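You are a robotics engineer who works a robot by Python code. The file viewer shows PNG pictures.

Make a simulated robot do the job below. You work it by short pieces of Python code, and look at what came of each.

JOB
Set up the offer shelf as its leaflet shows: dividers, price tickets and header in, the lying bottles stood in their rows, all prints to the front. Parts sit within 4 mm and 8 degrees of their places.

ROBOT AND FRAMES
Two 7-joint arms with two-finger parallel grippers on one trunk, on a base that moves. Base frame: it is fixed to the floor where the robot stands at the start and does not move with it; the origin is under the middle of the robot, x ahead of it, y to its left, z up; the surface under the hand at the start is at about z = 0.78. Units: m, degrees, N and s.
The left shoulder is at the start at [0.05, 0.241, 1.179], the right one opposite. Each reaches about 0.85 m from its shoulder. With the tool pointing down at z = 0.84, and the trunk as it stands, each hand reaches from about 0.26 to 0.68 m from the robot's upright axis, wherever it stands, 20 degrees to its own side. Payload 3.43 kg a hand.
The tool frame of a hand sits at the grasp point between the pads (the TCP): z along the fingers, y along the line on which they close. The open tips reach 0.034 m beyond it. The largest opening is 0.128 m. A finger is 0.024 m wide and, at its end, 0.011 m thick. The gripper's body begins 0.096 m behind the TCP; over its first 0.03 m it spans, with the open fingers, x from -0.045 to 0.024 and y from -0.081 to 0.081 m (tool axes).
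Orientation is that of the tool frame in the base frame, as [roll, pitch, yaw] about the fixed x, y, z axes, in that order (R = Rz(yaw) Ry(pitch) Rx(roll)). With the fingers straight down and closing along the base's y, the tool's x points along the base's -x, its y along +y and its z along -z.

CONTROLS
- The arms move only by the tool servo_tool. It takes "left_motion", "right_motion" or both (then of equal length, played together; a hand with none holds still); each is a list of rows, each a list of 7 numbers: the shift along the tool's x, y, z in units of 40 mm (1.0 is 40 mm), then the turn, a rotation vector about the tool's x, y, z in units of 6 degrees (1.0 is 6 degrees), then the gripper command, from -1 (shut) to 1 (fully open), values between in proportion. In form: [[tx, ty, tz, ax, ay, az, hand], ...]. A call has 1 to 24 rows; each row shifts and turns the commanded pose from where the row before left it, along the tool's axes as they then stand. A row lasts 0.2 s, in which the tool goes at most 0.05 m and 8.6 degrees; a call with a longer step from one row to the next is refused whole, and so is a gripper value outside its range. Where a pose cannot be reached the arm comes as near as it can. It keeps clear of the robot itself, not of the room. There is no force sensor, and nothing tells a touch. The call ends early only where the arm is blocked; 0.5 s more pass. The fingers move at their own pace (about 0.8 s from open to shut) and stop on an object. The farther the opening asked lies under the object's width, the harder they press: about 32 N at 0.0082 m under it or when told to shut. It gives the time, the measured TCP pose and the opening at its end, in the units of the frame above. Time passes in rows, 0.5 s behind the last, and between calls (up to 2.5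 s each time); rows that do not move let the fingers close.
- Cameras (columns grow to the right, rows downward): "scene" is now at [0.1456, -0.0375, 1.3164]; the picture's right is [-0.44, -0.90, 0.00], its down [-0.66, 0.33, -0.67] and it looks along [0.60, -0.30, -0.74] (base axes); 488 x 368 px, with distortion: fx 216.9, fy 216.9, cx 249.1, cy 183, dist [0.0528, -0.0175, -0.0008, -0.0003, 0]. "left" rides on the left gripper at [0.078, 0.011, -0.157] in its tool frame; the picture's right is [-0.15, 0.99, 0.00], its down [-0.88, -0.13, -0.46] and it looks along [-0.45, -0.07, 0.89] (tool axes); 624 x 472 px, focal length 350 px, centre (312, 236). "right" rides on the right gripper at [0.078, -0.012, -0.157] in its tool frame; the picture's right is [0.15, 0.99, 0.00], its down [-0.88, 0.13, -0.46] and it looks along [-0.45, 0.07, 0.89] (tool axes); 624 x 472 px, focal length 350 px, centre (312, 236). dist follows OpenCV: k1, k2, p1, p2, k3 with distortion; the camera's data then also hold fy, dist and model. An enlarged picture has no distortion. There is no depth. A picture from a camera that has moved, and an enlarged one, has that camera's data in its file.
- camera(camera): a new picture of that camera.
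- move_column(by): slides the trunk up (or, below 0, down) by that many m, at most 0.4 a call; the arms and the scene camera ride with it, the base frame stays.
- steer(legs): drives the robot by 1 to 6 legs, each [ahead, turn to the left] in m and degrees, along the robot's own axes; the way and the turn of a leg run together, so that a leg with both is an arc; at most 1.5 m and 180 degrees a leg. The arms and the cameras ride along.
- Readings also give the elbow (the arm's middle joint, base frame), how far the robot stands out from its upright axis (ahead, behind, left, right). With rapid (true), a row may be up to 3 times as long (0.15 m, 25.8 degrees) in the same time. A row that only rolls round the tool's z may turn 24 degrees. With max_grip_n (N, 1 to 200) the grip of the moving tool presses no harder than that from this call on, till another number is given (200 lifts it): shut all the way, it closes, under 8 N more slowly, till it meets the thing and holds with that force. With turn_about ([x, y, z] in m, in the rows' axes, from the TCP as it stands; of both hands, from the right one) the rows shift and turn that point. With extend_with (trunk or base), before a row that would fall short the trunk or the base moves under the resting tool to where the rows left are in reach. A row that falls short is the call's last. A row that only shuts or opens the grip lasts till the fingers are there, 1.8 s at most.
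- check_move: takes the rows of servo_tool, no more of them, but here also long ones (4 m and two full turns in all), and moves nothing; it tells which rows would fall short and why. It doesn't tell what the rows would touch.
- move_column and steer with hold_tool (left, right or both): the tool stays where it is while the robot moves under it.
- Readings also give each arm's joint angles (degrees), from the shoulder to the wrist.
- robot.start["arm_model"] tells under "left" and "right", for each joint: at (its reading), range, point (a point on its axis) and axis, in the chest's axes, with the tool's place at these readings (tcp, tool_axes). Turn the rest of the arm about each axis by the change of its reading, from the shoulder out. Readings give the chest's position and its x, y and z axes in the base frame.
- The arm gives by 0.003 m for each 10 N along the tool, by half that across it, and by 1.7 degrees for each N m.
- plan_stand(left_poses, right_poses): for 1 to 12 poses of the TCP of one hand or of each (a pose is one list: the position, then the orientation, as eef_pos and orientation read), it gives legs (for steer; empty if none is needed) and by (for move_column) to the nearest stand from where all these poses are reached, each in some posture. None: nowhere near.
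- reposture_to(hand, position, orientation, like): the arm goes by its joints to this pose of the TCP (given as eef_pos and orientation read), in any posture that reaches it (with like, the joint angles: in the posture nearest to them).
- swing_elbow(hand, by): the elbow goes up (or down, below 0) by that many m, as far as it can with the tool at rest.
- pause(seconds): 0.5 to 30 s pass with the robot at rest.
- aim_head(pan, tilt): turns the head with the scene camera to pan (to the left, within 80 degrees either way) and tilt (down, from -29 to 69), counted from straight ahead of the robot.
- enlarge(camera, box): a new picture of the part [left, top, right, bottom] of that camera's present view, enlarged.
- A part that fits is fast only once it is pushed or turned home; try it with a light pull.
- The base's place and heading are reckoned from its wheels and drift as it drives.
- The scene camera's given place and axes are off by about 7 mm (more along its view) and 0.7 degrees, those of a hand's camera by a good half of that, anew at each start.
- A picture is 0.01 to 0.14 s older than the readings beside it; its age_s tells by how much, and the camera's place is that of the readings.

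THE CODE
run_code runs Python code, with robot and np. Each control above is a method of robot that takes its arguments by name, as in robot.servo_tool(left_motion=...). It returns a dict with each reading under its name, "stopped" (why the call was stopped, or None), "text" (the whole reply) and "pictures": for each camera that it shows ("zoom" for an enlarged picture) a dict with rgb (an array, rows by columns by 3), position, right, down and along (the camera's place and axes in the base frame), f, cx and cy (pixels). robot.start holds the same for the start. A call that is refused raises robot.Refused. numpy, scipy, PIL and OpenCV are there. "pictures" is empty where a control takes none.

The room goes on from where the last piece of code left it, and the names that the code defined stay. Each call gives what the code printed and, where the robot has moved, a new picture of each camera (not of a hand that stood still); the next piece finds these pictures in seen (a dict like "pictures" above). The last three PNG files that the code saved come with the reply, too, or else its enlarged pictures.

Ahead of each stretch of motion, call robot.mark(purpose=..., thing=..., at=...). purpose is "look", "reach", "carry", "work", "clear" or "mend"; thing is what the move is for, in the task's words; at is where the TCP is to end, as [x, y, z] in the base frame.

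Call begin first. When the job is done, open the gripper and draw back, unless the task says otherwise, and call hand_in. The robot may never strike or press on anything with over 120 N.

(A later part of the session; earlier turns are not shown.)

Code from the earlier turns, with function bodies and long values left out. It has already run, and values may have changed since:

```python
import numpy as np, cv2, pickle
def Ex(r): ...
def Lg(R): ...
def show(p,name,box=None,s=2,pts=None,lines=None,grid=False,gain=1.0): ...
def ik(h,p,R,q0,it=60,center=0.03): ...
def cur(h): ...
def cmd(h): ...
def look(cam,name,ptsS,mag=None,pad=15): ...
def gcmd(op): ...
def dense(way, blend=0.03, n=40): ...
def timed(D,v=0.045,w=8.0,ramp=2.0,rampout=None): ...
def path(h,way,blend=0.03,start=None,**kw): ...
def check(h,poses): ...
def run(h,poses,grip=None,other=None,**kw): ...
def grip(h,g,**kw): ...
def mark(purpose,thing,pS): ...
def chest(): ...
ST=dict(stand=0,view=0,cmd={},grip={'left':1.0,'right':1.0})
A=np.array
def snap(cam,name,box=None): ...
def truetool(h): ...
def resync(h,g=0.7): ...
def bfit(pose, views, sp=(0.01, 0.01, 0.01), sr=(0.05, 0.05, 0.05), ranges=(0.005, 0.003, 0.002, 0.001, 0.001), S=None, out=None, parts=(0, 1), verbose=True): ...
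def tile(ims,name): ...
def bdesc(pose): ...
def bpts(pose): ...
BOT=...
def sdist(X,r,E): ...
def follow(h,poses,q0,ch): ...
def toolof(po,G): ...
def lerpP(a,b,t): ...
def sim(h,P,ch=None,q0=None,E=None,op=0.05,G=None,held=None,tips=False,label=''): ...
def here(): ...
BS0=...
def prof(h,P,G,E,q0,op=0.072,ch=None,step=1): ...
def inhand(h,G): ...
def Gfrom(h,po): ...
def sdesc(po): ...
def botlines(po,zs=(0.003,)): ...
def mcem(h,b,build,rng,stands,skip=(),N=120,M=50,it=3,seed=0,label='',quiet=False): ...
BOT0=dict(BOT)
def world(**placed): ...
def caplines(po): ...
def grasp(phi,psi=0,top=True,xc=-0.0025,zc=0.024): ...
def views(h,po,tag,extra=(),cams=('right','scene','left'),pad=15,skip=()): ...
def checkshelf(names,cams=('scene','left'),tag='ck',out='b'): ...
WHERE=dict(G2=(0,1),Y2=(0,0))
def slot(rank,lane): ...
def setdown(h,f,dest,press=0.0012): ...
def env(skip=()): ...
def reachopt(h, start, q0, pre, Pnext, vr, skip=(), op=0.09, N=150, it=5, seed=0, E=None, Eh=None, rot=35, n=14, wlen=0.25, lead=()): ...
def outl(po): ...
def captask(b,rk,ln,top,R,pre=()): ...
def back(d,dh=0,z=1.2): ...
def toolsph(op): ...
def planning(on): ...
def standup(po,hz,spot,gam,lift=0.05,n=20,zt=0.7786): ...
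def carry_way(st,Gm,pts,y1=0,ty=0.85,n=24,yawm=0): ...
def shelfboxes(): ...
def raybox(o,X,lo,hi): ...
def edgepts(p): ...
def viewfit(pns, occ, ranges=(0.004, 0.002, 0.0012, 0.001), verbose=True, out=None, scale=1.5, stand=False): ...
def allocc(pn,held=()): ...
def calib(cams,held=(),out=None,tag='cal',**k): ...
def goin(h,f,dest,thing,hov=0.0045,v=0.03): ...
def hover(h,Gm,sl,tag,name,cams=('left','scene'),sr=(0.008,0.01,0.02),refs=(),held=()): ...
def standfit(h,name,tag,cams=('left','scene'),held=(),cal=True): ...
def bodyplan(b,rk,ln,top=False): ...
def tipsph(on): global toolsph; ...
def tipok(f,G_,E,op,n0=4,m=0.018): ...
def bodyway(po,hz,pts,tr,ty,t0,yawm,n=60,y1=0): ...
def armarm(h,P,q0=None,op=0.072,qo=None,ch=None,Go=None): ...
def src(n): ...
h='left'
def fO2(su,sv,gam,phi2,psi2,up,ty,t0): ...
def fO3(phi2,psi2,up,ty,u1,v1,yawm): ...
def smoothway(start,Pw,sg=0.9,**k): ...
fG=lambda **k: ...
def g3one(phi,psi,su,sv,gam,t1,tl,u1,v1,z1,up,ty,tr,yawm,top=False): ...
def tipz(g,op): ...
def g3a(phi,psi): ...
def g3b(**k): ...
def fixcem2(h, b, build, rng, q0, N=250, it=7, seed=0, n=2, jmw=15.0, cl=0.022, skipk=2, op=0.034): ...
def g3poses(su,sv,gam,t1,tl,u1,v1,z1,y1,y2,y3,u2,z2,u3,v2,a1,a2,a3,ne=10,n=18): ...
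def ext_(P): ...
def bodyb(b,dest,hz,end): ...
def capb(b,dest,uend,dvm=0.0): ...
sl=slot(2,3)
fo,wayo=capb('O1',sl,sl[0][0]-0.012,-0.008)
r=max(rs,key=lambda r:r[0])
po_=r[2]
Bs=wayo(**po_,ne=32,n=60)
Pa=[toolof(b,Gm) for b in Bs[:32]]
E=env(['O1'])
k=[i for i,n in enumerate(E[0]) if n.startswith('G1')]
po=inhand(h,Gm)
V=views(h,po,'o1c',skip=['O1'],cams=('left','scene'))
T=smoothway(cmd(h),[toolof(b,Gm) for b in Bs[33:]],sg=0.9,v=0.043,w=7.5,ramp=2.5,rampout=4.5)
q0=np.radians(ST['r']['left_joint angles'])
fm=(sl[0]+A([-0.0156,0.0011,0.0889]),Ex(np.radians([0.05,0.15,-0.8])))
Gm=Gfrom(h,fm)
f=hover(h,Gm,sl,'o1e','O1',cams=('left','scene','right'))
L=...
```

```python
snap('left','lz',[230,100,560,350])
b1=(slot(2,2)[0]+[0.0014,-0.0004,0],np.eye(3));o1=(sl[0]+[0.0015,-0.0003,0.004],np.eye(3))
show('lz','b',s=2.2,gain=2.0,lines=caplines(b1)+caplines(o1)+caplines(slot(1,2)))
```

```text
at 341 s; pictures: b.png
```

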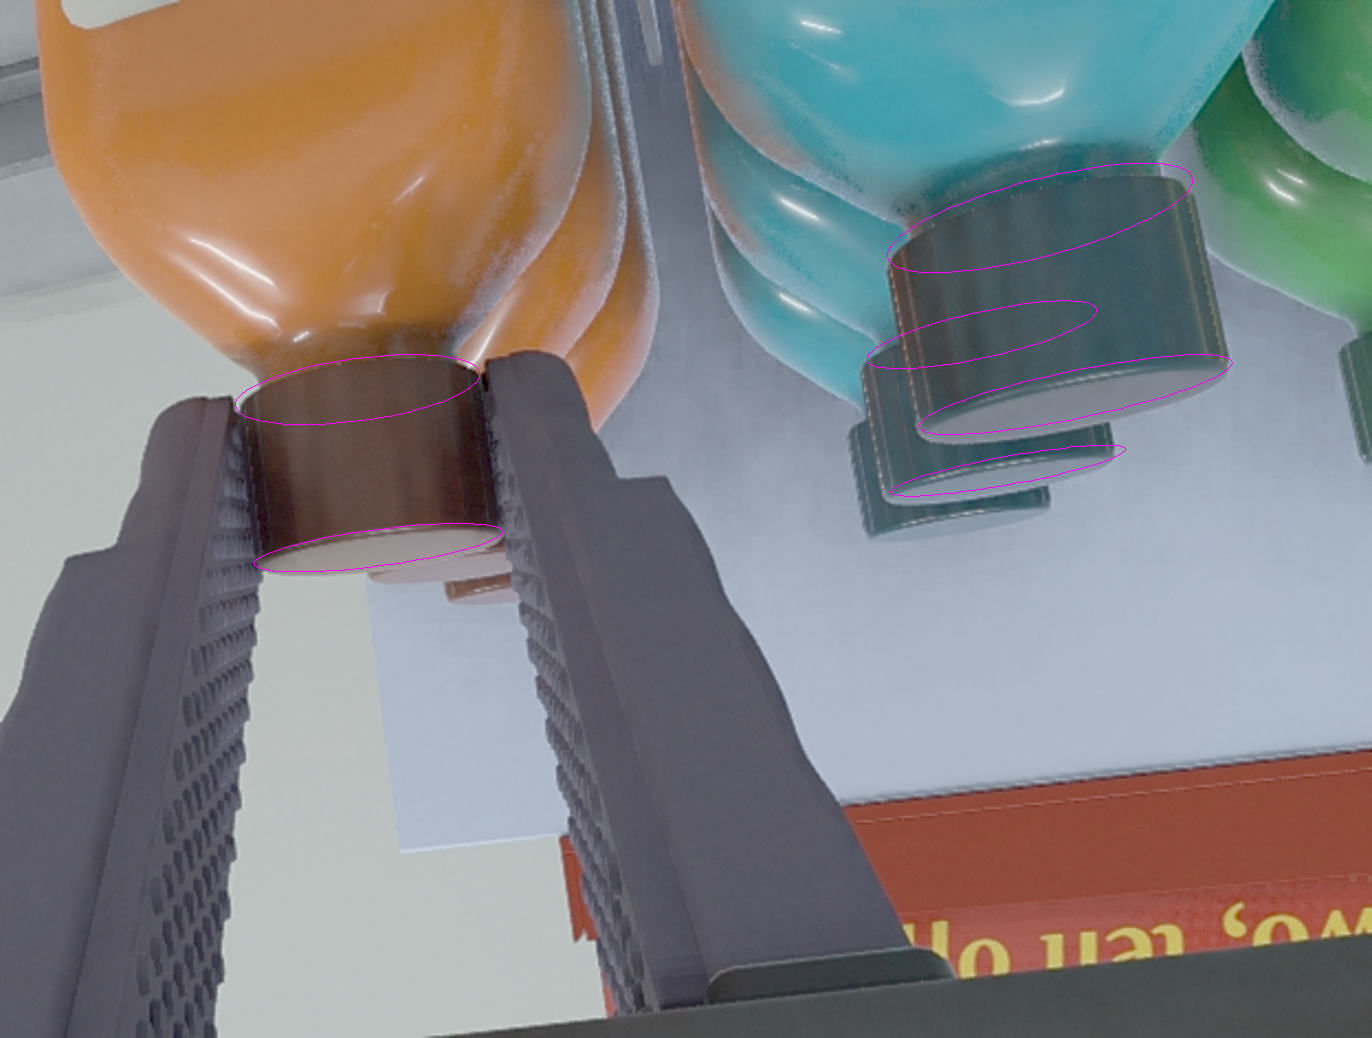

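```python
fm=(sl[0]+A([0.0017,-0.0004,0.0033]),Ex(np.radians([-0.1,-0.22,-0.1])))
setdown(h,fm,sl,press=0.0002)
f=hover(h,Gm,sl,'o1f','O1',cams=('left','right'))
snap('left','lz',[230,100,560,350]);show('lz','b',s=2.0,gain=2.0,lines=caplines(b1)+caplines(sl)+caplines(slot(1,2)))
```

```text
left t=341.9 S [ 0.0234 -0.1227  1.0228] err mm [-0.4  0.1 -0.3] deg [-0.1  -0.22 -0.1 ] open 0.0326 q [91.7, -10.9, -112.1, 40.7, 52.2, -81.1, 99.7] elbow [-0.13  0.21  1.22] chest [0.1236, 0.1261, 1.2185]
viewfit ['call'] n [26] med 0.43 [ 0.5 -0.   0.3  0.1  0.5  0.4]
viewfit ['calr'] n [188] med 0.11 [ 0.2 -0.2  0.1  0.3  1.1 -0.8]
  o1fl off [ 3.5 -1.9  0.9] cap [ 2.9 -1.7  0.9] n 54
  o1fr off [-0.5 -1.1  1.1] cap [-1.4 -0.6  1.1] n 44
fit n 95 med mm 0.32 d mm [0.5 0.5 0. ] deg [-0.07 -0.03 -0.33]
kin off [ 0.4 -1.   1.1] [-0.07 -0.2  -0.  ] 
 bottom [ 0.0467 -0.1282  0.8207] rot(u,v,z) deg [-0.14 -0.23 -0.33] off mm [ 0.9 -0.7  1.1] cap [ 0.1 -0.2  1.1] sd [0.6 0.2 0.5]
at 342 s; pictures: scene, left, a.png, b.png
```

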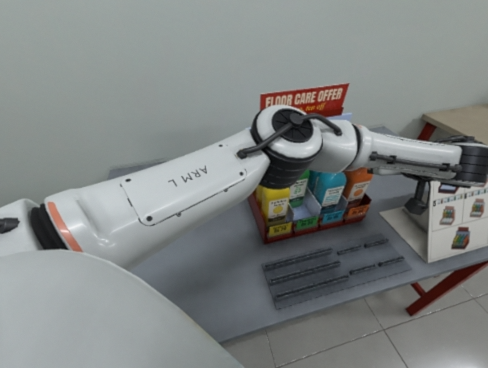

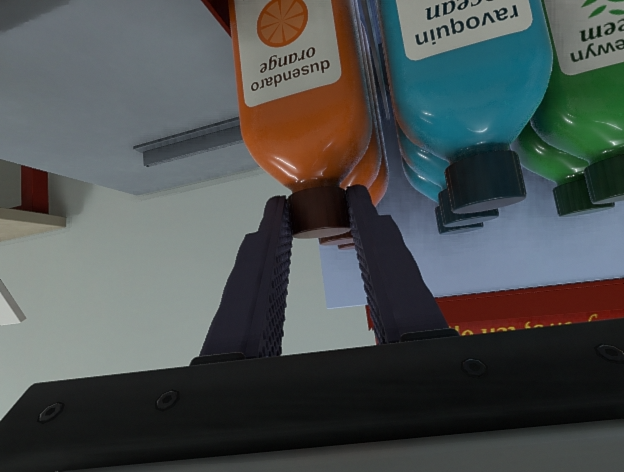

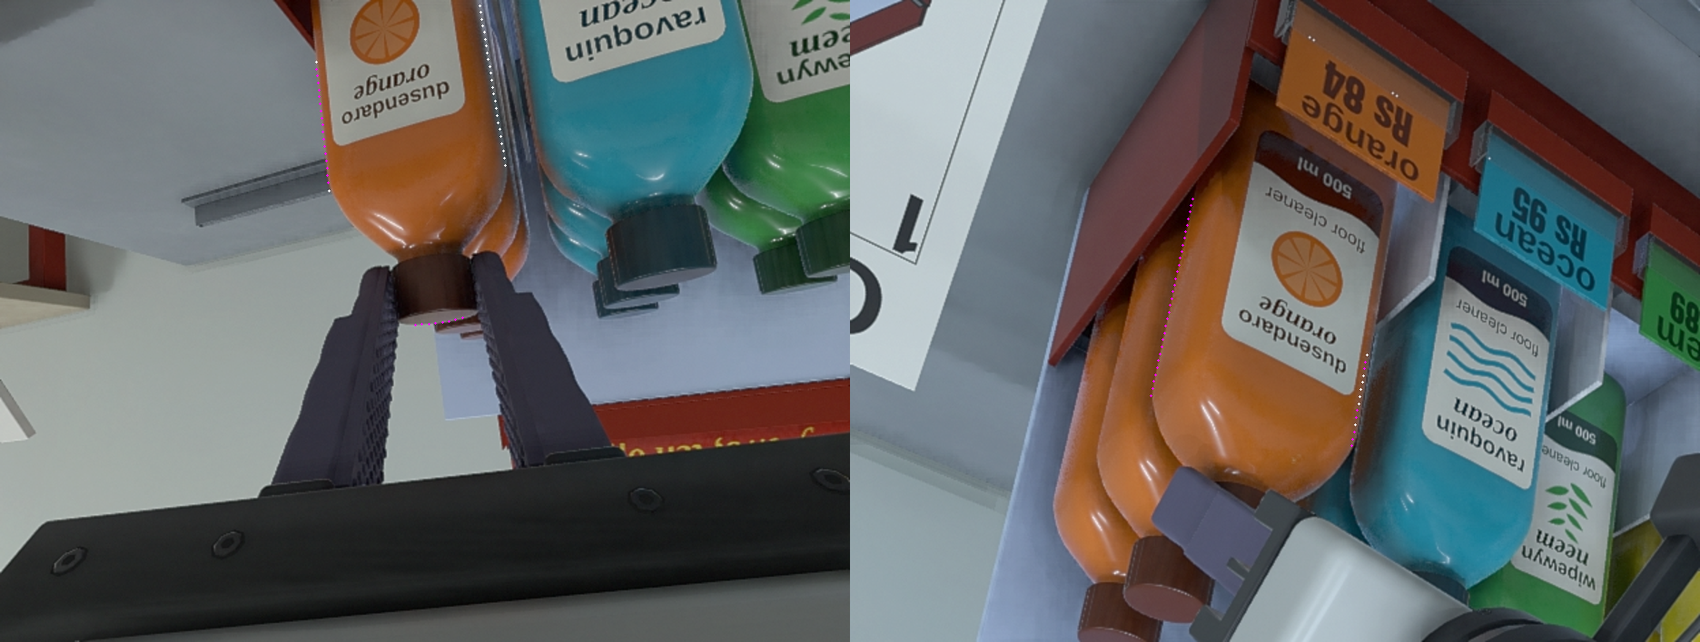

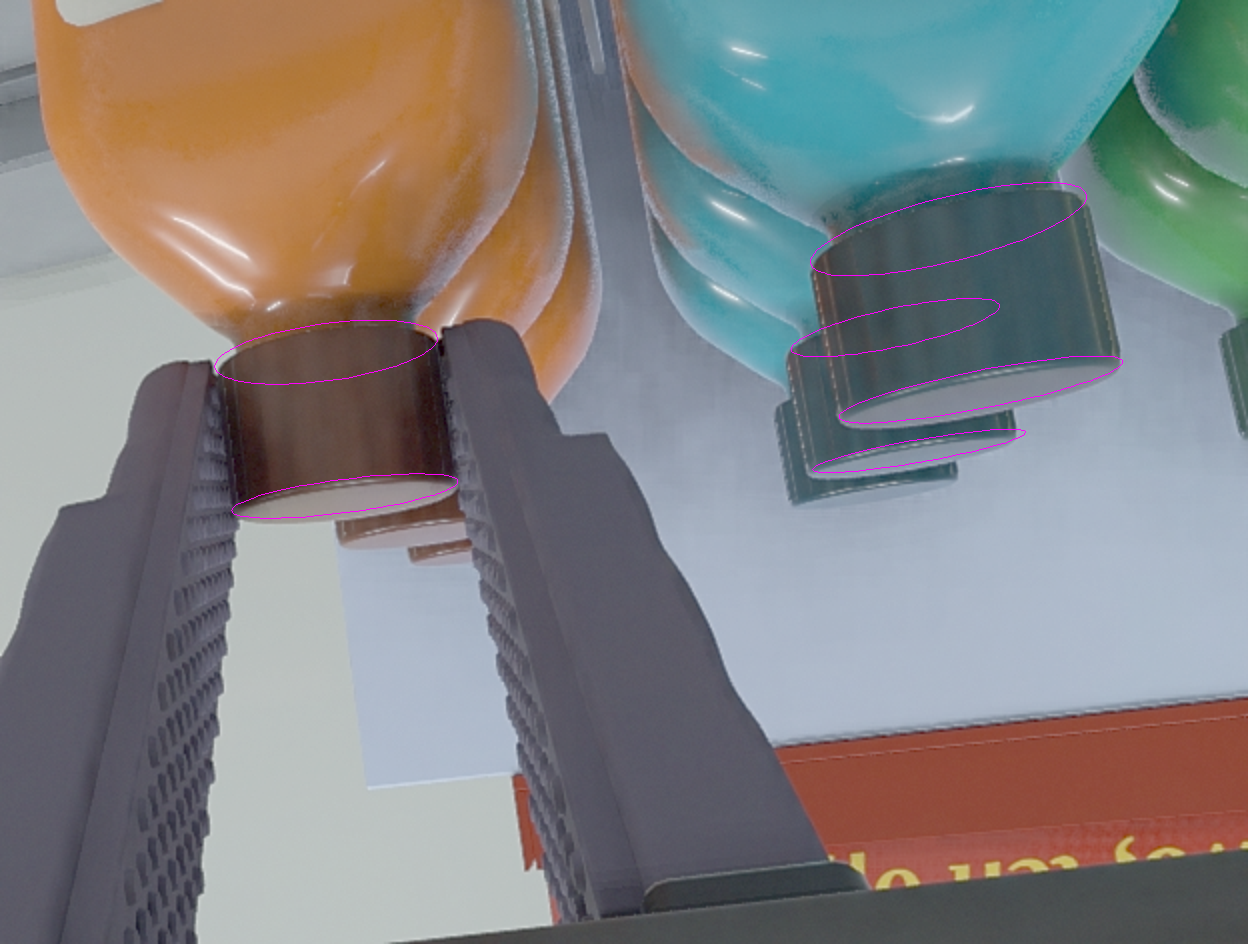

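```python
mark('clear','orange bottle',cur(h)[0]-cur(h)[1][:,2]*0.05)
grip(h,gcmd(0.05))
WHERE['O1']=(2,3);BOT0['O1']=slot(2,3);ST['inhand']=[];world();planning(True)
sl=slot(2,1)
def capfull(b,dest,top=False):
    def f_(phi,psi,**k):
        G=grasp(phi,psi,top,xc=0,zc=0.0255);_,way=capb(b,dest,dest[0][0]-0.008);Bs=way(**k,ne=6,n=16);g=toolof(BOT[b],G)
        return [(g[0]-g[1][:,2]*0.04+[0,0,0.025],g[1]),g]+[toolof(x,G) for x in Bs]+[toolof(dest,G)],[None,None]+Bs+[None]
    return f_
RgF=dict(phi=(38,62),psi=(-14,14),su=(0.08,0.24),sv=(0.4,0.58),gam=(-25,20),tl=(10,17),tg=(0.2,0.6),u1=(0.0,0.15),v1=(0.29,0.38),z1=(0.85,0.93),y1=(-100,-30),y2=(-80,0),y3=(-20,10),u2=(-0.06,-0.03),z2=(0.89,0.93),u3=(-0.055,-0.03),v2=(0.18,0.26),a1=(0,15),a2=(0,14),a3=(0,12))
resG=[]
for sd in range(3): resG+=mcem(h,'G1',capfull('G1',sl),RgF,here(),N=250,M=110,it=7,seed=sd)[0][:1]
planning(False)
```

```text
left t=342.7 S [ 0.0237 -0.1237  1.0232] err mm [-0.2 -0.8  0.1] deg [-0.1  -0.22 -0.1 ] open 0.0505 q [91.7, -10.9, -112.0, 40.6, 52.2, -81.1, 99.6] elbow [-0.14  0.21  1.22] chest [0.1234, 0.1265, 1.2185]
G1 1.11 10s 
      0 [1.  1.  1.5 1.8 1.4] {'phi': 52.228, 'psi': 2.165, 'su': 0.152, 'sv': 0.536, 'gam': 5.816, 'tl': 17.0, 'tg': 0.537, 'u1': 0.15, 'v1': 0.29, 'z1': 0.928, 'y1': -40.622, 'y2': -1.265, 'y3': -17.15, 'u2': -0.032, 'z2': 0.929, 'u3': -0.032, 'v2': 0.19, 'a1': 13.591, 'a2': 14.0, 'a3': 7.45} [94, 47, -136, 56, 96, -88, -30] [108, 8, -124, 86, 69, -93, 130]
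G1 1.08 10s 
      0 [0.9 1.  1.5 2.7 1.4] {'phi': 49.48, 'psi': 13.356, 'su': 0.189, 'sv': 0.517, 'gam': 17.625, 'tl': 12.364, 'tg': 0.214, 'u1': 0.15, 'v1': 0.318, 'z1': 0.926, 'y1': -45.545, 'y2': -15.883, 'y3': -6.187, 'u2': -0.043, 'z2': 0.89, 'u3': -0.04, 'v2': 0.182, 'a1': 13.755, 'a2': 14.0, 'a3': 0.04} [95, 48, -136, 68, 86, -87, -13] [106, 4, -124, 74, 78, -96, 131]
G1 1.07 9s 
      0 [0.9 1.  1.8 1.  1.4] {'phi': 51.887, 'psi': -4.264, 'su': 0.236, 'sv': 0.515, 'gam': 11.797, 'tl': 17.0, 'tg': 0.519, 'u1': 0.127, 'v1': 0.297, 'z1': 0.854, 'y1': -99.449, 'y2': -80.0, 'y3': -3.478, 'u2': -0.038, 'z2': 0.928, 'u3': -0.047, 'v2': 0.18, 'a1': 4.102, 'a2': 13.728, 'a3': 8.148} [86, 45, -123, 44, 92, -95, -42] [104, 15, -118, 93, 60, -95, 126]
at 343 s; pictures: scene, left
```

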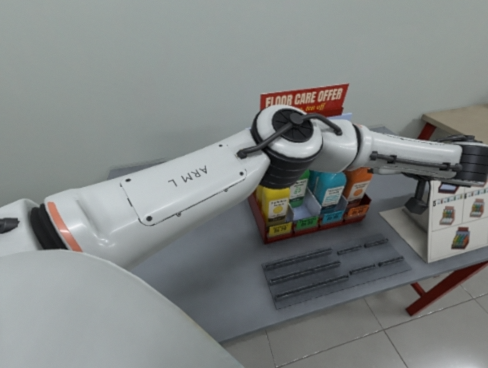

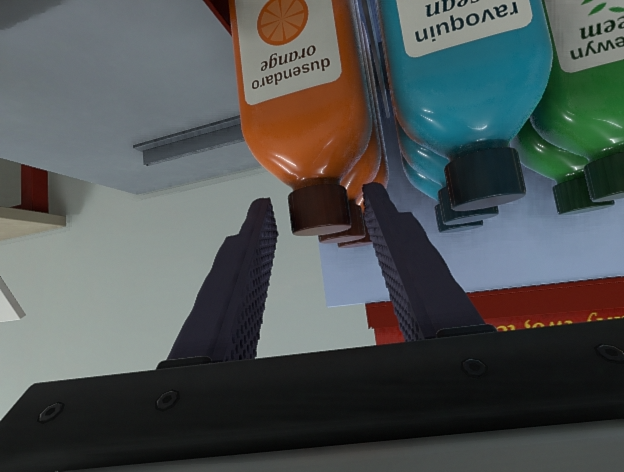

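```python
phiG,psiG=52.,2.
GG=grasp(phiG,psiG,False,xc=0.0,zc=0.0255);gG=toolof(BOT['G1'],GG);print('tip',tipz(gG,0.048))
preG=(gG[0]-gG[1][:,2]*0.035+[0,0.008,0.035],gG[1]);print(gG[0],preG[0])
c0=cmd(h);ret=(c0[0]-c0[1][:,2]*0.04+[0,0,0.018],c0[1])
q0=np.radians(ST['r']['left_joint angles']);qs,em=follow(h,[lerpP(c0,ret,t) for t in(0.5,1)],q0,chest());print(np.degrees(qs[-1]).round(0))
PG1,_=capfull('G1',sl)(**dict(resG[0][2],phi=phiG,psi=psiG))
ws=[]
for sd in range(3):
    ws.append(reachopt(h,ret,qs[-1],preG,PG1[1:8],[((-0.03,0.08),(0.1,0.28),(1.04,1.12)),((0.08,0.24),(0.3,0.45),(0.92,1.08))],skip=['G1'],op=0.05,seed=sd,Eh=env(),it=7,N=170,n=16,rot=30))
E=env()
for w in ws:
    T=path(h,[ret]+w,blend=[0.016,0.07,0.07],v=0.045,ramp=2,rampout=2.5)
    qe=sim(h,T[2:],E=E,op=0.05,tips=True,q0=q0);print(armarm(h,T,op=0.05));sim(h,PG1[1:],E=env(['G1']),op=0.034,q0=qe)
```

```text
tip 0.010019224494554946
[0.2303 0.4333 0.824 ] [0.2294 0.4198 0.8866]
[  97.  -10. -110.   48.   54.  -88.  101.]
reach 1.04 [1.  1.3 3.3 1.5 1.4] rows 15 [ 109.  123. -104.   99.  109.  -73.  -58.] [[-0.0, 0.13, 1.12, 0.21, 7.23, 13.79, -8.67], [0.15, 0.37, 0.96, 0.8, 0.01, 4.4, -1.93]]
reach 1.04 [1.  1.3 3.8 1.5 1.4] rows 15 [ 114.  124. -106.   99.  106.  -76.  -57.] [[0.04, 0.11, 1.12, 0.48, -10.84, -12.42, 4.79], [0.19, 0.36, 1.0, 0.85, -5.91, 2.35, 0.32]]
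reach 1.04 [1.  1.3 3.8 1.5 1.2] rows 15 [ 118.  125. -107.   99.  104.  -78.  -57.] [[0.06, 0.13, 1.1, 0.4, -2.3, -4.37, -7.67], [0.22, 0.4, 0.96, 0.93, -2.33, -4.97, -2.2]]
 n 17 err 0.0001 q [87, 53, -117, 58, 82, -95, -31] {'arm': (0.0505, ('wrist', 'panel', 16)), 'hand': (0.03, ('tip', 'B1c', 0)), 'self': (0.1672, 4), 'jm': (14.4276, (6, 11)), 'ext': (0.059, 16)}
(0.054, 'wrist', 'tip', 1)
 n 24 err 0.0000 q [100, 13, -113, 86, 59, -101, 126] {'arm': (0.0638, ('wrist', 'panel', 0)), 'hand': (0.0306, ('finger', 'B1c', 23)), 'self': (0.0744, 17), 'jm': (1.1459, (6, 15)), 'ext': (0.0436, 0)}
 n 17 err 0.0000 q [89, 52, -121, 58, 85, -94, -31] {'arm': (0.0501, ('wrist', 'panel', 15)), 'hand': (0.0296, ('tip', 'B1c', 0)), 'self': (0.1828, 1), 'jm': (15.3903, (6, 12)), 'ext': (0.059, 16)}
(0.054, 'wrist', 'tip', 1)
 n 24 err 0.0000 q [100, 13, -113, 86, 59, -101, 126] {'arm': (0.0638, ('wrist', 'panel', 0)), 'hand': (0.0306, ('finger', 'B1c', 23)), 'self': (0.0744, 17), 'jm': (1.1495, (6, 17)), 'ext': (0.0436, 0)}
 n 17 err 0.0000 q [90, 51, -124, 58, 86, -93, -30] {'arm': (0.0506, ('wrist', 'panel', 16)), 'hand': (0.0264, ('tip', 'B1c', 0)), 'self': (0.1854, 1), 'jm': (17.9707, (6, 12)), 'ext': (0.059, 16)}
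(0.054, 'wrist', 'tip', 1)
 n 24 err 0.0000 q [100, 13, -113, 86, 60, -101, 126] {'arm': (0.0639, ('wrist', 'panel', 0)), 'hand': (0.0306, ('finger', 'B1c', 23)), 'self': (0.0744, 17), 'jm': (1.1459, (6, 16)), 'ext': (0.0436, 0)}
at 343 s; pictures: none, as the robot has not moved
```

```python
w=[(ws[2][0][0]+[-0.012,0,0.008],ws[2][0][1])]+ws[2][1:]
T=path(h,[ret]+w,blend=[0.016,0.07,0.07],v=0.045,ramp=2,rampout=2.5);print(len(T),check(h,T),armarm(h,T,op=0.05))
prof(h,T[:5],None,E,q0,op=0.05);sim(h,T[3:],E=E,op=0.05,tips=True,q0=q0)
mark('reach','green bottle',gG[0])
run(h,T,gcmd(0.05))
calib(['scene','right']);checkshelf(['Y1','B1','O1','G3'],cams=('scene','right'))
po=BOT['G1'];V=views(h,po,'g1',skip=['G1'],cams=('left',))
f=bfit(po,V,sp=(0.002,0.004,0.004),sr=(0.05,0.003,0.003),out='a');print(bdesc(f))
look('left','gz',A([f[0]+f[1][:,2]*0.15,f[0]+f[1][:,2]*0.2]),pad=45);show('gz','c',s=1.3,gain=2.2,lines=caplines(f))
```

```text
19 every row is in reach (0.054, 'wrist', 'tip', 1)
0 [ 0.017 -0.121  1.032] hand   6 tip    O1c    arm 194 jm 12 [93, -11, -111, 42, 53, -82, 100]
1 [-0.002 -0.116  1.057] hand  21 tip    O1c    arm 219 jm 13 [96, -10, -110, 47, 54, -87, 101]
2 [ 0.001 -0.079  1.071] hand  28 tip    B1c    arm 228 jm 23 [101, 0, -108, 65, 57, -90, 99]
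3 [ 0.01  -0.037  1.079] hand  32 tip    B1c    arm 233 jm 24 [104, 10, -107, 78, 61, -91, 94]
4 [0.02  0.004 1.087] hand  34 tip    B1c    arm 241 jm 24 [107, 19, -106, 88, 65, -91, 88]
err 2.876288335277368e-06
 n 16 err 0.0000 q [90, 51, -123, 58, 86, -93, -30] {'arm': (0.0506, ('wrist', 'panel', 15)), 'hand': (0.0323, ('tip', 'B1c', 0)), 'self': (0.1836, 0), 'jm': (17.569, (6, 11)), 'ext': (0.059, 15)}
left t=347.0 S [0.2271 0.4193 0.8833] err mm [-2.4 -0.5 -3.3] deg [-0.28  0.1   0.11] open 0.0505 q [89.2, 51.8, -122.5, 58.8, 85.9, -92.8, -30.0] elbow [0.05 0.48 1.21] chest [0.1228, 0.1257, 1.2215]
viewfit ['cals'] n [224] med 0.14 [-0.6 -0.6  1.   0.2 -0.  -0.1]
viewfit ['calr'] n [209] med 0.08 [ 0.2 -0.2  0.1  0.4  1.  -0.5]
scene Y1 [0.8 0.3] yaw 0.1 sd [0.9 0.6]
scene B1 [ 1.3 -0.3] yaw -0.1 sd [0.7 0.6]
scene O1 [0.8 0.3] yaw -0.9 sd [0.6 0.6]
scene G3 [ 0.8 -0.5] yaw -0.4 sd [0.6 0.5]
right Y1 [0.2 0.3] yaw 1.4 sd [1.4 1.4]
right B1 [ 1.3 -0.5] yaw -0.0 sd [1.1 0.7]
right O1 [ 1.  -0.4] yaw -1.0 sd [1.  0.4]
right G3 [ 0.7 -1.4] yaw -0.0 sd [1.3 0.9]
fit n 81 med mm 0.06 d mm [ 1.1 -2.7  0.8] deg [-0.18 -0.    0.  ]
bottom [0.2269 0.6339 0.8028] capend [0.2285 0.4375 0.8028] az -89.5 elev 0.00
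at 347 s; pictures: scene, left, b.png, a.png, c.png
```

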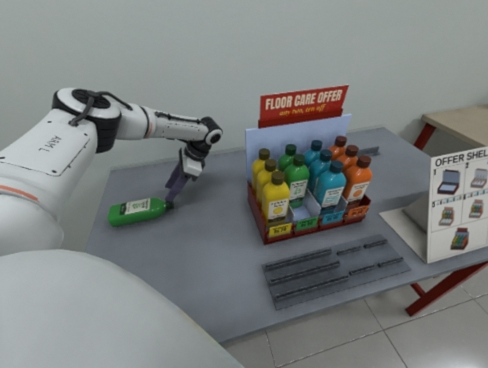

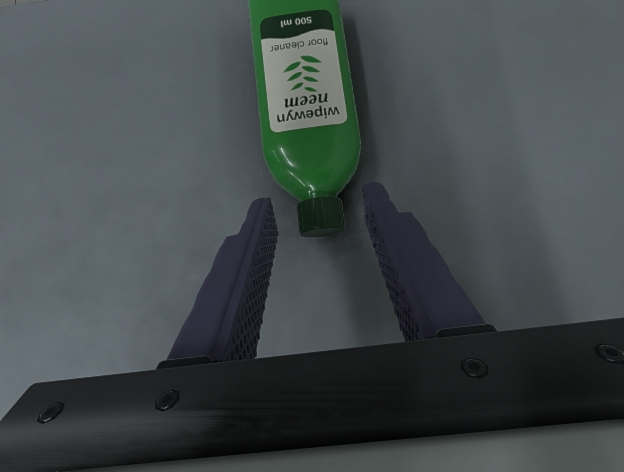

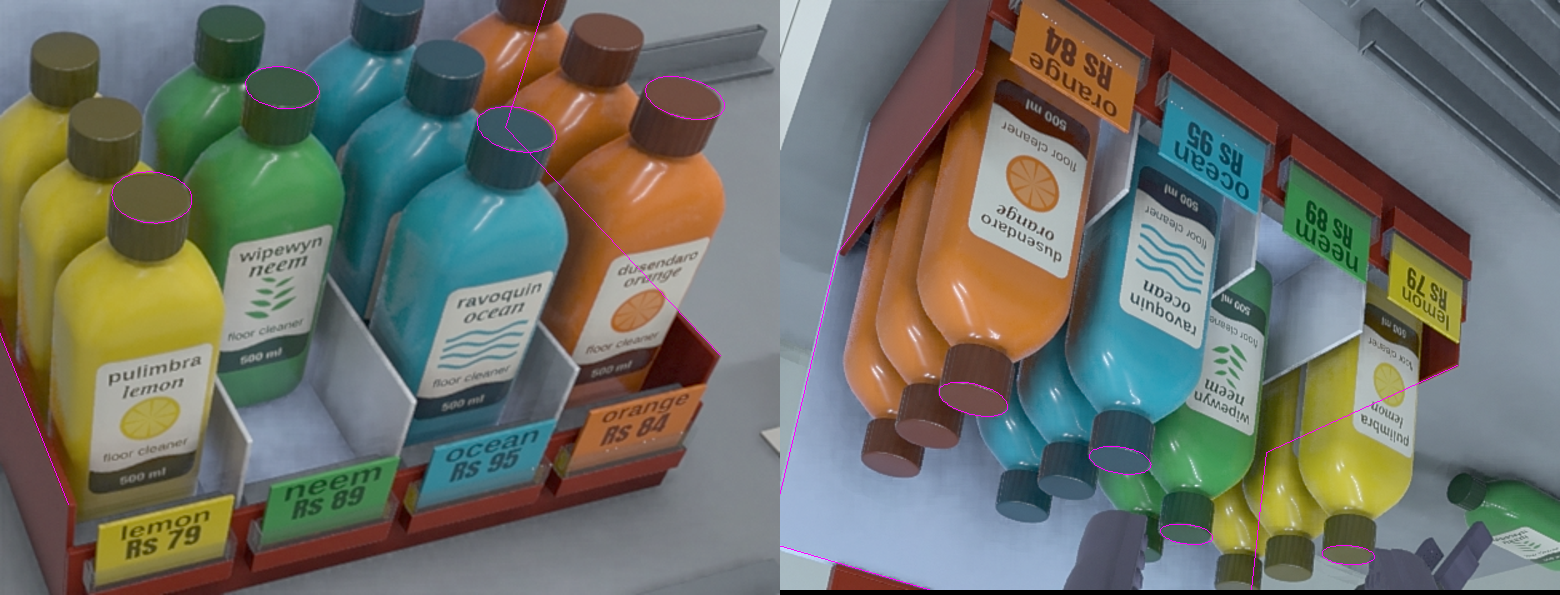

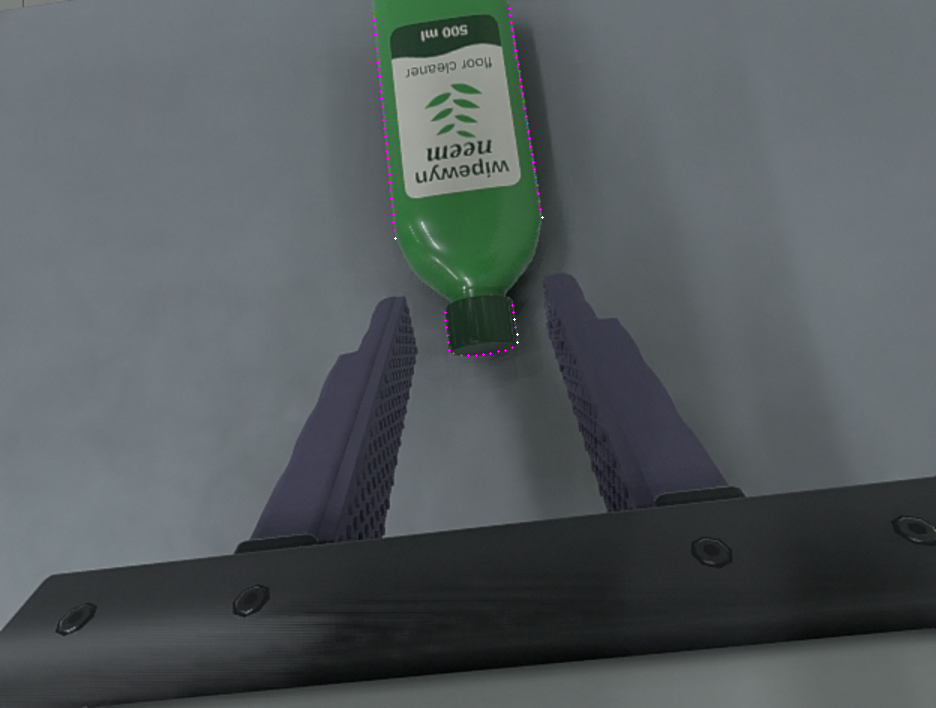

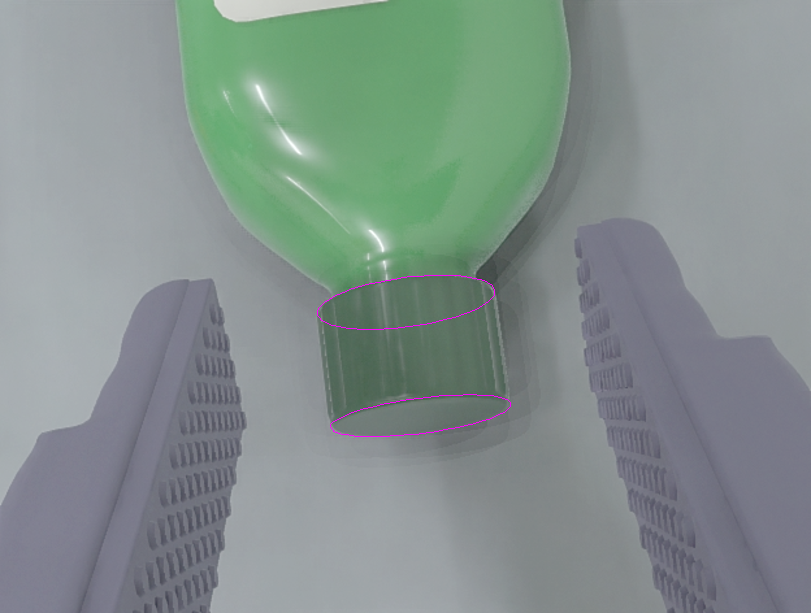

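```python
BOT0['G1']=f;world();gG=toolof(f,GG);resync(h,1.0)
T=path(h,[(gG[0]-gG[1][:,2]*0.022+[0,0.003,0.005],gG[1]),gG],blend=0.012,v=0.018,ramp=1.5,rampout=2.5);print(len(T));sim(h,T,E=env(['G1']),op=0.05,tips=True)
run(h,T,gcmd(0.05))
po=inhand(h,GG);snap('left','gz',[220,90,420,270]);show('gz','b',s=1.3,gain=2.2,lines=caplines(po))
V=views(h,po,'g1b',skip=['G1'],cams=('left',))
f=bfit(po,V,sp=(0.002,0.003,0.003),sr=(0.02,0.005,0.005),ranges=(0.003,0.002,0.001,0.001),out='a');print(bdesc(f))
g2=toolof(f,GG);x,R=truetool(h);d=g2[0]-x;print('to go tool',(R.T@d*1000).round(1),np.degrees(Lg(R.T@g2[1])).round(1))
```

```text
6
 n 6 err 0.0000 q [80, 48, -123, 51, 87, -86, -31] {'arm': (0.0512, ('wrist', 'panel', 0)), 'hand': (0.0096, ('tip', 'table', 5)), 'self': (0.3558, 5), 'jm': (22.9064, (6, 0)), 'ext': (0.0435, 5)}
left t=348.5 S [0.2296 0.4327 0.8233] err mm [1.7 0.2 0.4] deg [ 0.13 -0.04  0.01] open 0.0505 q [79.6, 48.5, -121.1, 50.9, 86.1, -86.3, -31.2] elbow [0.05 0.47 1.17] chest [0.1229, 0.1255, 1.2215]
fit n 76 med mm 0.07 d mm [ 0.3 -1.2 -0.5] deg [0.02 0.   0.  ]
bottom [0.2274 0.6347 0.8033] capend [0.229  0.4382 0.8029] az -89.5 elev -0.13
to go tool [ 0.2 -1.2  0.5] [-0. -0.  0.]
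at 348 s; pictures: scene, left, b.png, a.png
```

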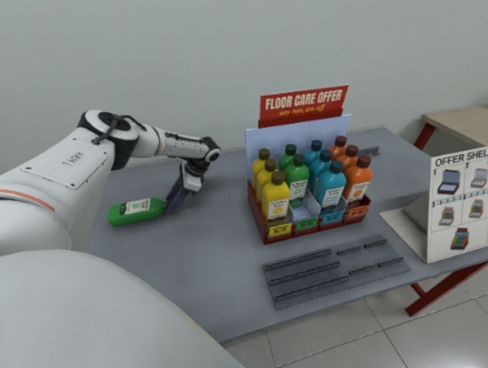

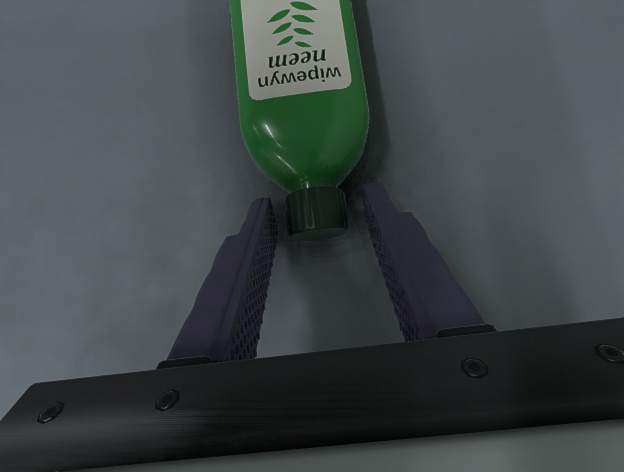

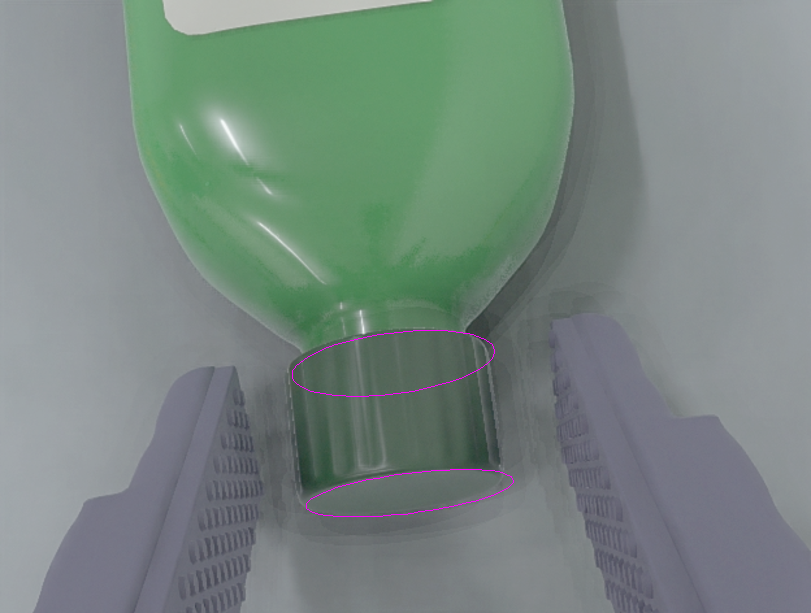

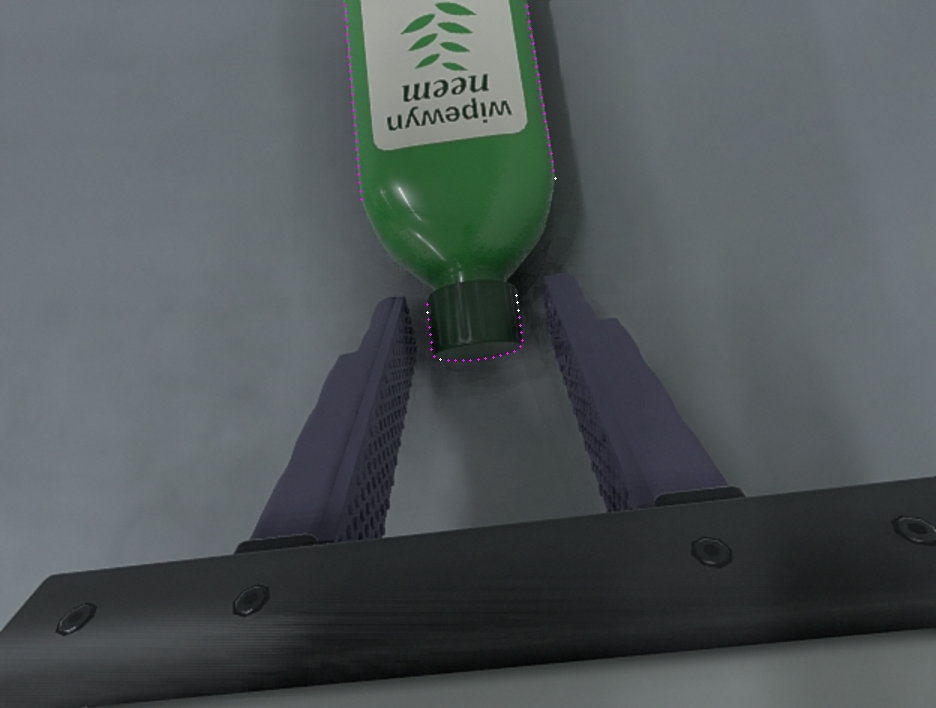

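```python
grip(h,-1)
V=views(h,f,'g1c',skip=['G1'],cams=('left',))
f=bfit(f,V,sp=(0.002,0.002,0.002),sr=(0.02,0.004,0.004),ranges=(0.002,0.0015,0.001,0.001),out='a');print(bdesc(f))
BOT0['G1']=f;world();Gm=Gfrom(h,f);resync(h,1.0);q0=np.radians(ST['r']['left_joint angles'])
ch=chest();x,R=cmd(h);qsw,e=ik(h,ch[1].T@(x-ch[0]),ch[1].T@R,q0+np.radians([4,0,-9,0,5,0,0]),center=0);print(np.degrees(qsw).round(0))
sl=slot(2,1);fg,wayg=capb('G1',sl,sl[0][0]-0.012)
Rg={k:v for k,v in RgF.items() if k not in('phi','psi')};Rg.update(u3=(-0.05,-0.028),a3=(0,14))
rs=[]
for sd in range(4): rs+=fixcem2(h,'G1',fg,Rg,qsw,seed=sd,n=1,it=9,jmw=8,skipk=3)[:1]
r=max(rs,key=lambda r:r[0]);P,B=fg(**r[2]);prof(h,P,Gm,env(['G1']),q0,op=0.034);print(check(h,P[1:]),armarm(h,P,op=0.034))
```

```text
left t=349.5 S [0.2294 0.4329 0.8232] err mm [1.5 0.4 0.3] deg [ 0.13 -0.04  0.01] open 0.0327 q [79.6, 48.5, -121.1, 51.0, 86.1, -86.3, -31.2] elbow [0.05 0.47 1.17] chest [0.1229, 0.1255, 1.2215]
fit n 58 med mm 0.07 d mm [-0.1  0.6  0.1] deg [-0.41  0.   -0.  ]
bottom [0.2273 0.6346 0.8034] capend [0.2303 0.4381 0.803 ] az -89.1 elev -0.13
[  82.   47. -129.   51.   92.  -83.  -31.]
G1 1.05 [1.08 2.2  1.71 3.4  3.66 1.48] rows 31 {'su': 0.239, 'sv': 0.41, 'gam': -4.561, 'tl': 11.662, 'tg': 0.214, 'u1': 0.114, 'v1': 0.298, 'z1': 0.87, 'y1': -100.0, 'y2': -80.0, 'y3': -10.774, 'u2': -0.033, 'z2': 0.93, 'u3': -0.031, 'v2': 0.18, 'a1': 11.889, 'a2': 14.0, 'a3': 6.685} [103, 11, -118, 86, 63, -98, 128]
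G1 1.05 [1.03 2.2  1.7  3.4  3.66 1.47] rows 31 {'su': 0.101, 'sv': 0.47, 'gam': -8.711, 'tl': 13.526, 'tg': 0.428, 'u1': 0.096, 'v1': 0.336, 'z1': 0.93, 'y1': -87.496, 'y2': -80.0, 'y3': -10.397, 'u2': -0.033, 'z2': 0.928, 'u3': -0.03, 'v2': 0.18, 'a1': 1.568, 'a2': 14.0, 'a3': 6.31} [105, 10, -120, 86, 66, -96, 129]
G1 1.05 [1.12 2.2  1.62 3.4  3.66 1.57] rows 30 {'su': 0.184, 'sv': 0.407, 'gam': 8.163, 'tl': 17.0, 'tg': 0.382, 'u1': 0.107, 'v1': 0.29, 'z1': 0.92, 'y1': -83.091, 'y2': -80.0, 'y3': -15.827, 'u2': -0.03, 'z2': 0.929, 'u3': -0.049, 'v2': 0.181, 'a1': 3.64, 'a2': 14.0, 'a3': 5.273} [103, 11, -118, 86, 63, -98, 128]
G1 1.06 [1.06 2.2  1.36 3.4  3.66 1.26] rows 26 {'su': 0.08, 'sv': 0.436, 'gam': -4.947, 'tl': 16.863, 'tg': 0.324, 'u1': 0.148, 'v1': 0.295, 'z1': 0.929, 'y1': -53.555, 'y2': -15.902, 'y3': -12.308, 'u2': -0.031, 'z2': 0.899, 'u3': -0.029, 'v2': 0.181, 'a1': 15.0, 'a2': 14.0, 'a3': 8.237} [102, 12, -116, 86, 62, -99, 127]
0 [0.229 0.433 0.823] hand  10 tip    table  held  -1 table  tilt 90 arm  63 jm 26 [79, 48, -121, 51, 86, -86, -31]
1 [0.225 0.436 0.855] hand  40 tip    table  held   1 table  tilt 81 arm  97 jm 27 [88, 60, -120, 66, 85, -84, -29]
2 [0.212 0.434 0.884] hand  69 tip    table  held   2 table  tilt 72 arm 132 jm 29 [94, 70, -118, 78, 85, -83, -28]
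3 [0.193 0.428 0.911] hand  96 tip    table  held   3 table  tilt 63 arm 173 jm 32 [99, 79, -115, 88, 85, -82, -28]
4 [0.169 0.421 0.935] hand 120 tip    table  held   3 table  tilt 54 arm 216 jm 34 [103, 88, -112, 97, 87, -81, -28]
5 [0.143 0.415 0.954] hand 139 tip    table  held   3 table  tilt 44 arm 258 jm 37 [105, 96, -110, 106, 89, -78, -29]
6 [0.117 0.412 0.969] hand 154 tip    table  held   3 table  tilt 35 arm 297 jm 32 [107, 105, -108, 112, 93, -75, -32]
7 [0.095 0.413 0.979] hand 165 tip    table  held   2 table  tilt 26 arm 334 jm 28 [109, 113, -108, 116, 98, -71, -39]
8 [0.078 0.421 0.985] hand 171 tip    table  held   1 table  tilt 17 arm 323 jm 25 [111, 122, -110, 118, 104, -68, -48]
9 [0.084 0.408 1.011] hand 198 tip    table  held  27 table  tilt 17 arm 326 jm 23 [110, 120, -105, 121, 102, -67, -36]
10 [0.091 0.395 1.038] hand 203 tip    Y1     held  54 table  tilt 16 arm 330 jm 21 [110, 119, -101, 123, 99, -68, -25]
11 [0.101 0.376 1.06 ] hand 190 tip    Y3     held  76 table  tilt 16 arm 337 jm 20 [110, 115, -98, 124, 96, -68, -12]
12 [0.111 0.357 1.082] hand 176 tip    panel  held  97 table  tilt 16 arm 345 jm 19 [111, 110, -95, 125, 92, -69, 0]
13 [0.122 0.337 1.103] hand 154 tip    panel  held 119 table  tilt 15 arm 337 jm 20 [111, 104, -93, 124, 88, -72, 11]
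14 [0.132 0.318 1.125] hand 133 tip    panel  held 130 panel  tilt 15 arm 323 jm 21 [112, 98, -91, 123, 84, -75, 22]
15 [0.125 0.299 1.134] hand 123 tip    panel  held 113 Y3     tilt 15 arm 312 jm 20 [112, 93, -90, 124, 80, -78, 34]
16 [0.098 0.281 1.129] hand 126 tip    panel  held  93 Y3     tilt 15 arm 306 jm 14 [111, 88, -90, 130, 75, -83, 51]
17 [0.071 0.263 1.125] hand 119 tip    Y1c    held  73 Y1     tilt 15 arm 306 jm 10 [111, 80, -91, 134, 71, -89, 67]
18 [0.044 0.245 1.12 ] hand 102 tip    Y1c    held  53 Y1     tilt 15 arm 311 jm  8 [110, 71, -92, 136, 70, -95, 83]
19 [0.017 0.227 1.116] hand  88 tip    Y1c    held  35 Y1     tilt 14 arm 308 jm  9 [110, 61, -92, 135, 70, -101, 97]
20 [-0.009  0.21   1.112] hand  81 tip    Y1c    held  25 tray   tilt 14 arm 308 jm  9 [109, 52, -93, 134, 72, -106, 109]
21 [-0.035  0.192  1.107] hand  83 tip    Y1c    held  36 tray   tilt 14 arm 301 jm  6 [108, 43, -93, 131, 74, -109, 118]
22 [-0.047  0.167  1.107] hand  87 tip    Y1c    held  39 tray   tilt 14 arm 281 jm  5 [107, 37, -93, 126, 74, -110, 121]
23 [-0.047  0.137  1.111] hand  85 tip    Y1c    held  34 tray   tilt 13 arm 268 jm  5 [107, 32, -94, 120, 73, -110, 120]
24 [-0.047  0.106  1.115] hand  87 tip    Y1c    held  32 tray   tilt 12 arm 259 jm  6 [107, 27, -94, 113, 71, -109, 118]
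25 [-0.047  0.075  1.118] hand  91 tip    Y1c    held  31 tray   tilt 10 arm 253 jm  6 [107, 22, -95, 106, 69, -109, 117]
26 [-0.046  0.045  1.121] hand 102 tip    Y1c    held  28 tray   tilt  8 arm 250 jm  7 [107, 17, -97, 98, 67, -108, 115]
27 [-0.016  0.044  1.117] hand  88 tip    Y1c    held  17 tray   tilt  5 arm 248 jm  6 [106, 17, -100, 95, 64, -109, 116]
28 [0.014 0.042 1.113] hand  81 tip    B1c    held  13 B1     tilt  0 arm 244 jm  5 [105, 14, -103, 87, 61, -110, 119]
29 [0.026 0.042 1.021] hand  28 tip    G3c    held -64 tray   tilt  0 arm 182 jm 11 [96, 14, -109, 86, 55, -104, 124]
err 7.155227717046242e-06
every row is in reach (0.159, 'body', 'tip', 26)
at 350 s; pictures: scene, left, a.png
```

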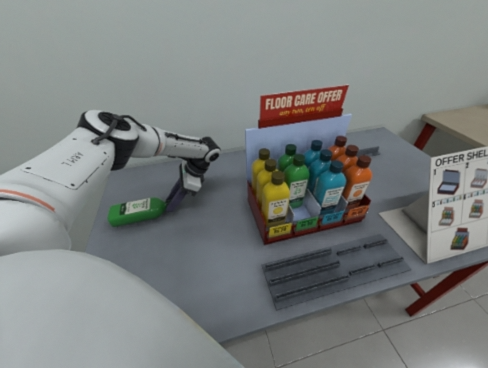

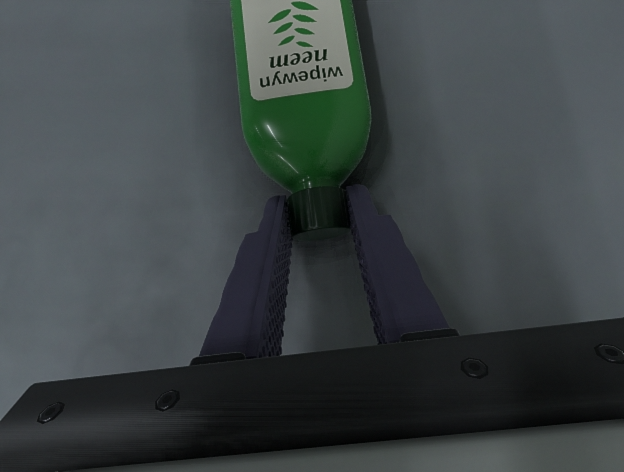

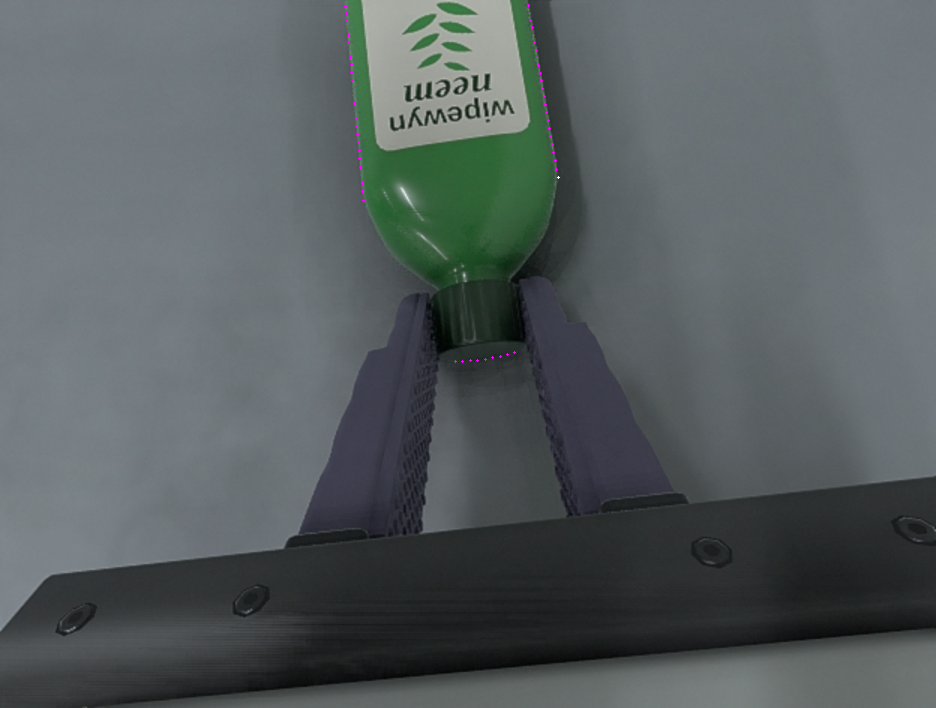

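```python
pg=dict(r[2],su=0.17,sv=0.43,gam=5.,u1=0.095,v1=0.295,z1=0.905,y1=-52.,y2=-17.,y3=-9.,u2=-0.033,z2=0.912,u3=-0.032,a3=7.)
P,B=fg(**pg);prof(h,P,Gm,env(['G1']),q0,op=0.034,step=1);print(check(h,P[1:]))
```

```text
0 [0.229 0.433 0.823] hand  10 tip    table  held  -1 table  tilt 90 arm  63 jm 26 [79, 48, -121, 51, 86, -86, -31]
1 [0.227 0.436 0.855] hand  40 tip    table  held   1 table  tilt 81 arm  97 jm 27 [87, 60, -120, 65, 85, -84, -30]
2 [0.222 0.433 0.884] hand  69 tip    table  held   2 table  tilt 72 arm 130 jm 30 [93, 69, -117, 74, 86, -83, -30]
3 [0.215 0.427 0.911] hand  96 tip    table  held   3 table  tilt 63 arm 168 jm 32 [98, 76, -115, 81, 87, -82, -32]
4 [0.207 0.419 0.935] hand 120 tip    table  held   3 table  tilt 54 arm 206 jm 35 [101, 83, -112, 87, 90, -80, -33]
5 [0.199 0.412 0.954] hand 139 tip    table  held   3 table  tilt 44 arm 242 jm 37 [103, 89, -110, 91, 93, -77, -34]
6 [0.19  0.407 0.969] hand 154 tip    table  held   3 table  tilt 35 arm 275 jm 39 [105, 96, -108, 95, 97, -72, -36]
7 [0.18  0.407 0.979] hand 165 tip    table  held   2 table  tilt 26 arm 308 jm 39 [106, 102, -108, 99, 101, -67, -39]
8 [0.171 0.414 0.985] hand 171 tip    table  held   1 table  tilt 17 arm 342 jm 37 [107, 110, -109, 102, 107, -61, -45]
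9 [0.161 0.403 1.009] hand 196 tip    table  held  25 table  tilt 17 arm 344 jm 36 [107, 111, -105, 107, 103, -62, -34]
10 [0.152 0.392 1.033] hand 195 tip    panel  held  49 table  tilt 16 arm 346 jm 31 [107, 111, -101, 113, 99, -63, -23]
11 [0.139 0.375 1.052] hand 182 tip    panel  held  68 table  tilt 16 arm 346 jm 26 [107, 111, -98, 118, 94, -64, -11]
12 [0.124 0.357 1.069] hand 170 tip    panel  held  84 table  tilt 16 arm 343 jm 20 [106, 109, -95, 124, 89, -66, 3]
13 [0.109 0.338 1.085] hand 160 tip    panel  held 101 table  tilt 15 arm 335 jm 16 [107, 106, -92, 128, 84, -69, 16]
14 [0.094 0.319 1.101] hand 152 tip    Y3c    held 117 table  tilt 15 arm 328 jm 12 [108, 101, -90, 132, 80, -73, 30]
15 [0.076 0.299 1.112] hand 140 tip    Y3c    held 109 Y1     tilt 15 arm 324 jm  9 [108, 95, -89, 135, 77, -78, 44]
16 [0.054 0.279 1.113] hand 124 tip    Y1c    held  88 Y1     tilt 15 arm 323 jm  5 [108, 87, -88, 139, 72, -85, 60]
17 [0.032 0.259 1.114] hand 109 tip    Y1c    held  66 Y1     tilt 15 arm 322 jm  4 [108, 77, -89, 140, 70, -92, 76]
18 [0.01  0.239 1.115] hand  96 tip    Y1c    held  49 tray   tilt 15 arm 318 jm  5 [108, 66, -89, 139, 70, -99, 91]
19 [-0.012  0.219  1.116] hand  90 tip    Y1c    held  37 tray   tilt 14 arm 318 jm  7 [108, 56, -89, 137, 72, -106, 104]
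20 [-0.033  0.199  1.117] hand  93 tip    Y1c    held  41 tray   tilt 14 arm 311 jm  5 [108, 46, -90, 133, 74, -110, 114]
21 [-0.048  0.177  1.118] hand  98 tip    Y1c    held  47 tray   tilt 14 arm 286 jm  3 [107, 39, -90, 128, 75, -112, 119]
22 [-0.049  0.148  1.119] hand  95 tip    Y1c    held  40 tray   tilt 13 arm 271 jm  3 [107, 34, -91, 122, 74, -112, 120]
23 [-0.049  0.12   1.12 ] hand  93 tip    Y1c    held  38 tray   tilt 12 arm 259 jm  3 [106, 29, -92, 115, 72, -112, 120]
24 [-0.049  0.092  1.12 ] hand  93 tip    Y1c    held  35 tray   tilt 10 arm 251 jm  3 [106, 24, -94, 109, 70, -112, 119]
25 [-0.05   0.063  1.121] hand  98 tip    Y1c    held  31 tray   tilt  8 arm 248 jm  4 [106, 18, -95, 102, 68, -111, 118]
26 [-0.041  0.044  1.12 ] hand  99 tip    Y1c    held  22 tray   tilt  6 arm 247 jm  4 [105, 15, -97, 95, 66, -111, 118]
27 [-0.014  0.043  1.116] hand  87 tip    Y1c    held  15 Y1     tilt  3 arm 245 jm  4 [105, 15, -99, 92, 63, -111, 118]
28 [0.014 0.042 1.113] hand  81 tip    B1c    held  13 B1     tilt  0 arm 242 jm  4 [104, 14, -102, 87, 60, -111, 118]
29 [0.026 0.042 1.021] hand  28 tip    G3c    held -64 tray   tilt  0 arm 180 jm 10 [96, 14, -108, 86, 54, -105, 124]
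err 9.996040430620085e-06
every row is in reach
at 350 s; pictures: scene
```

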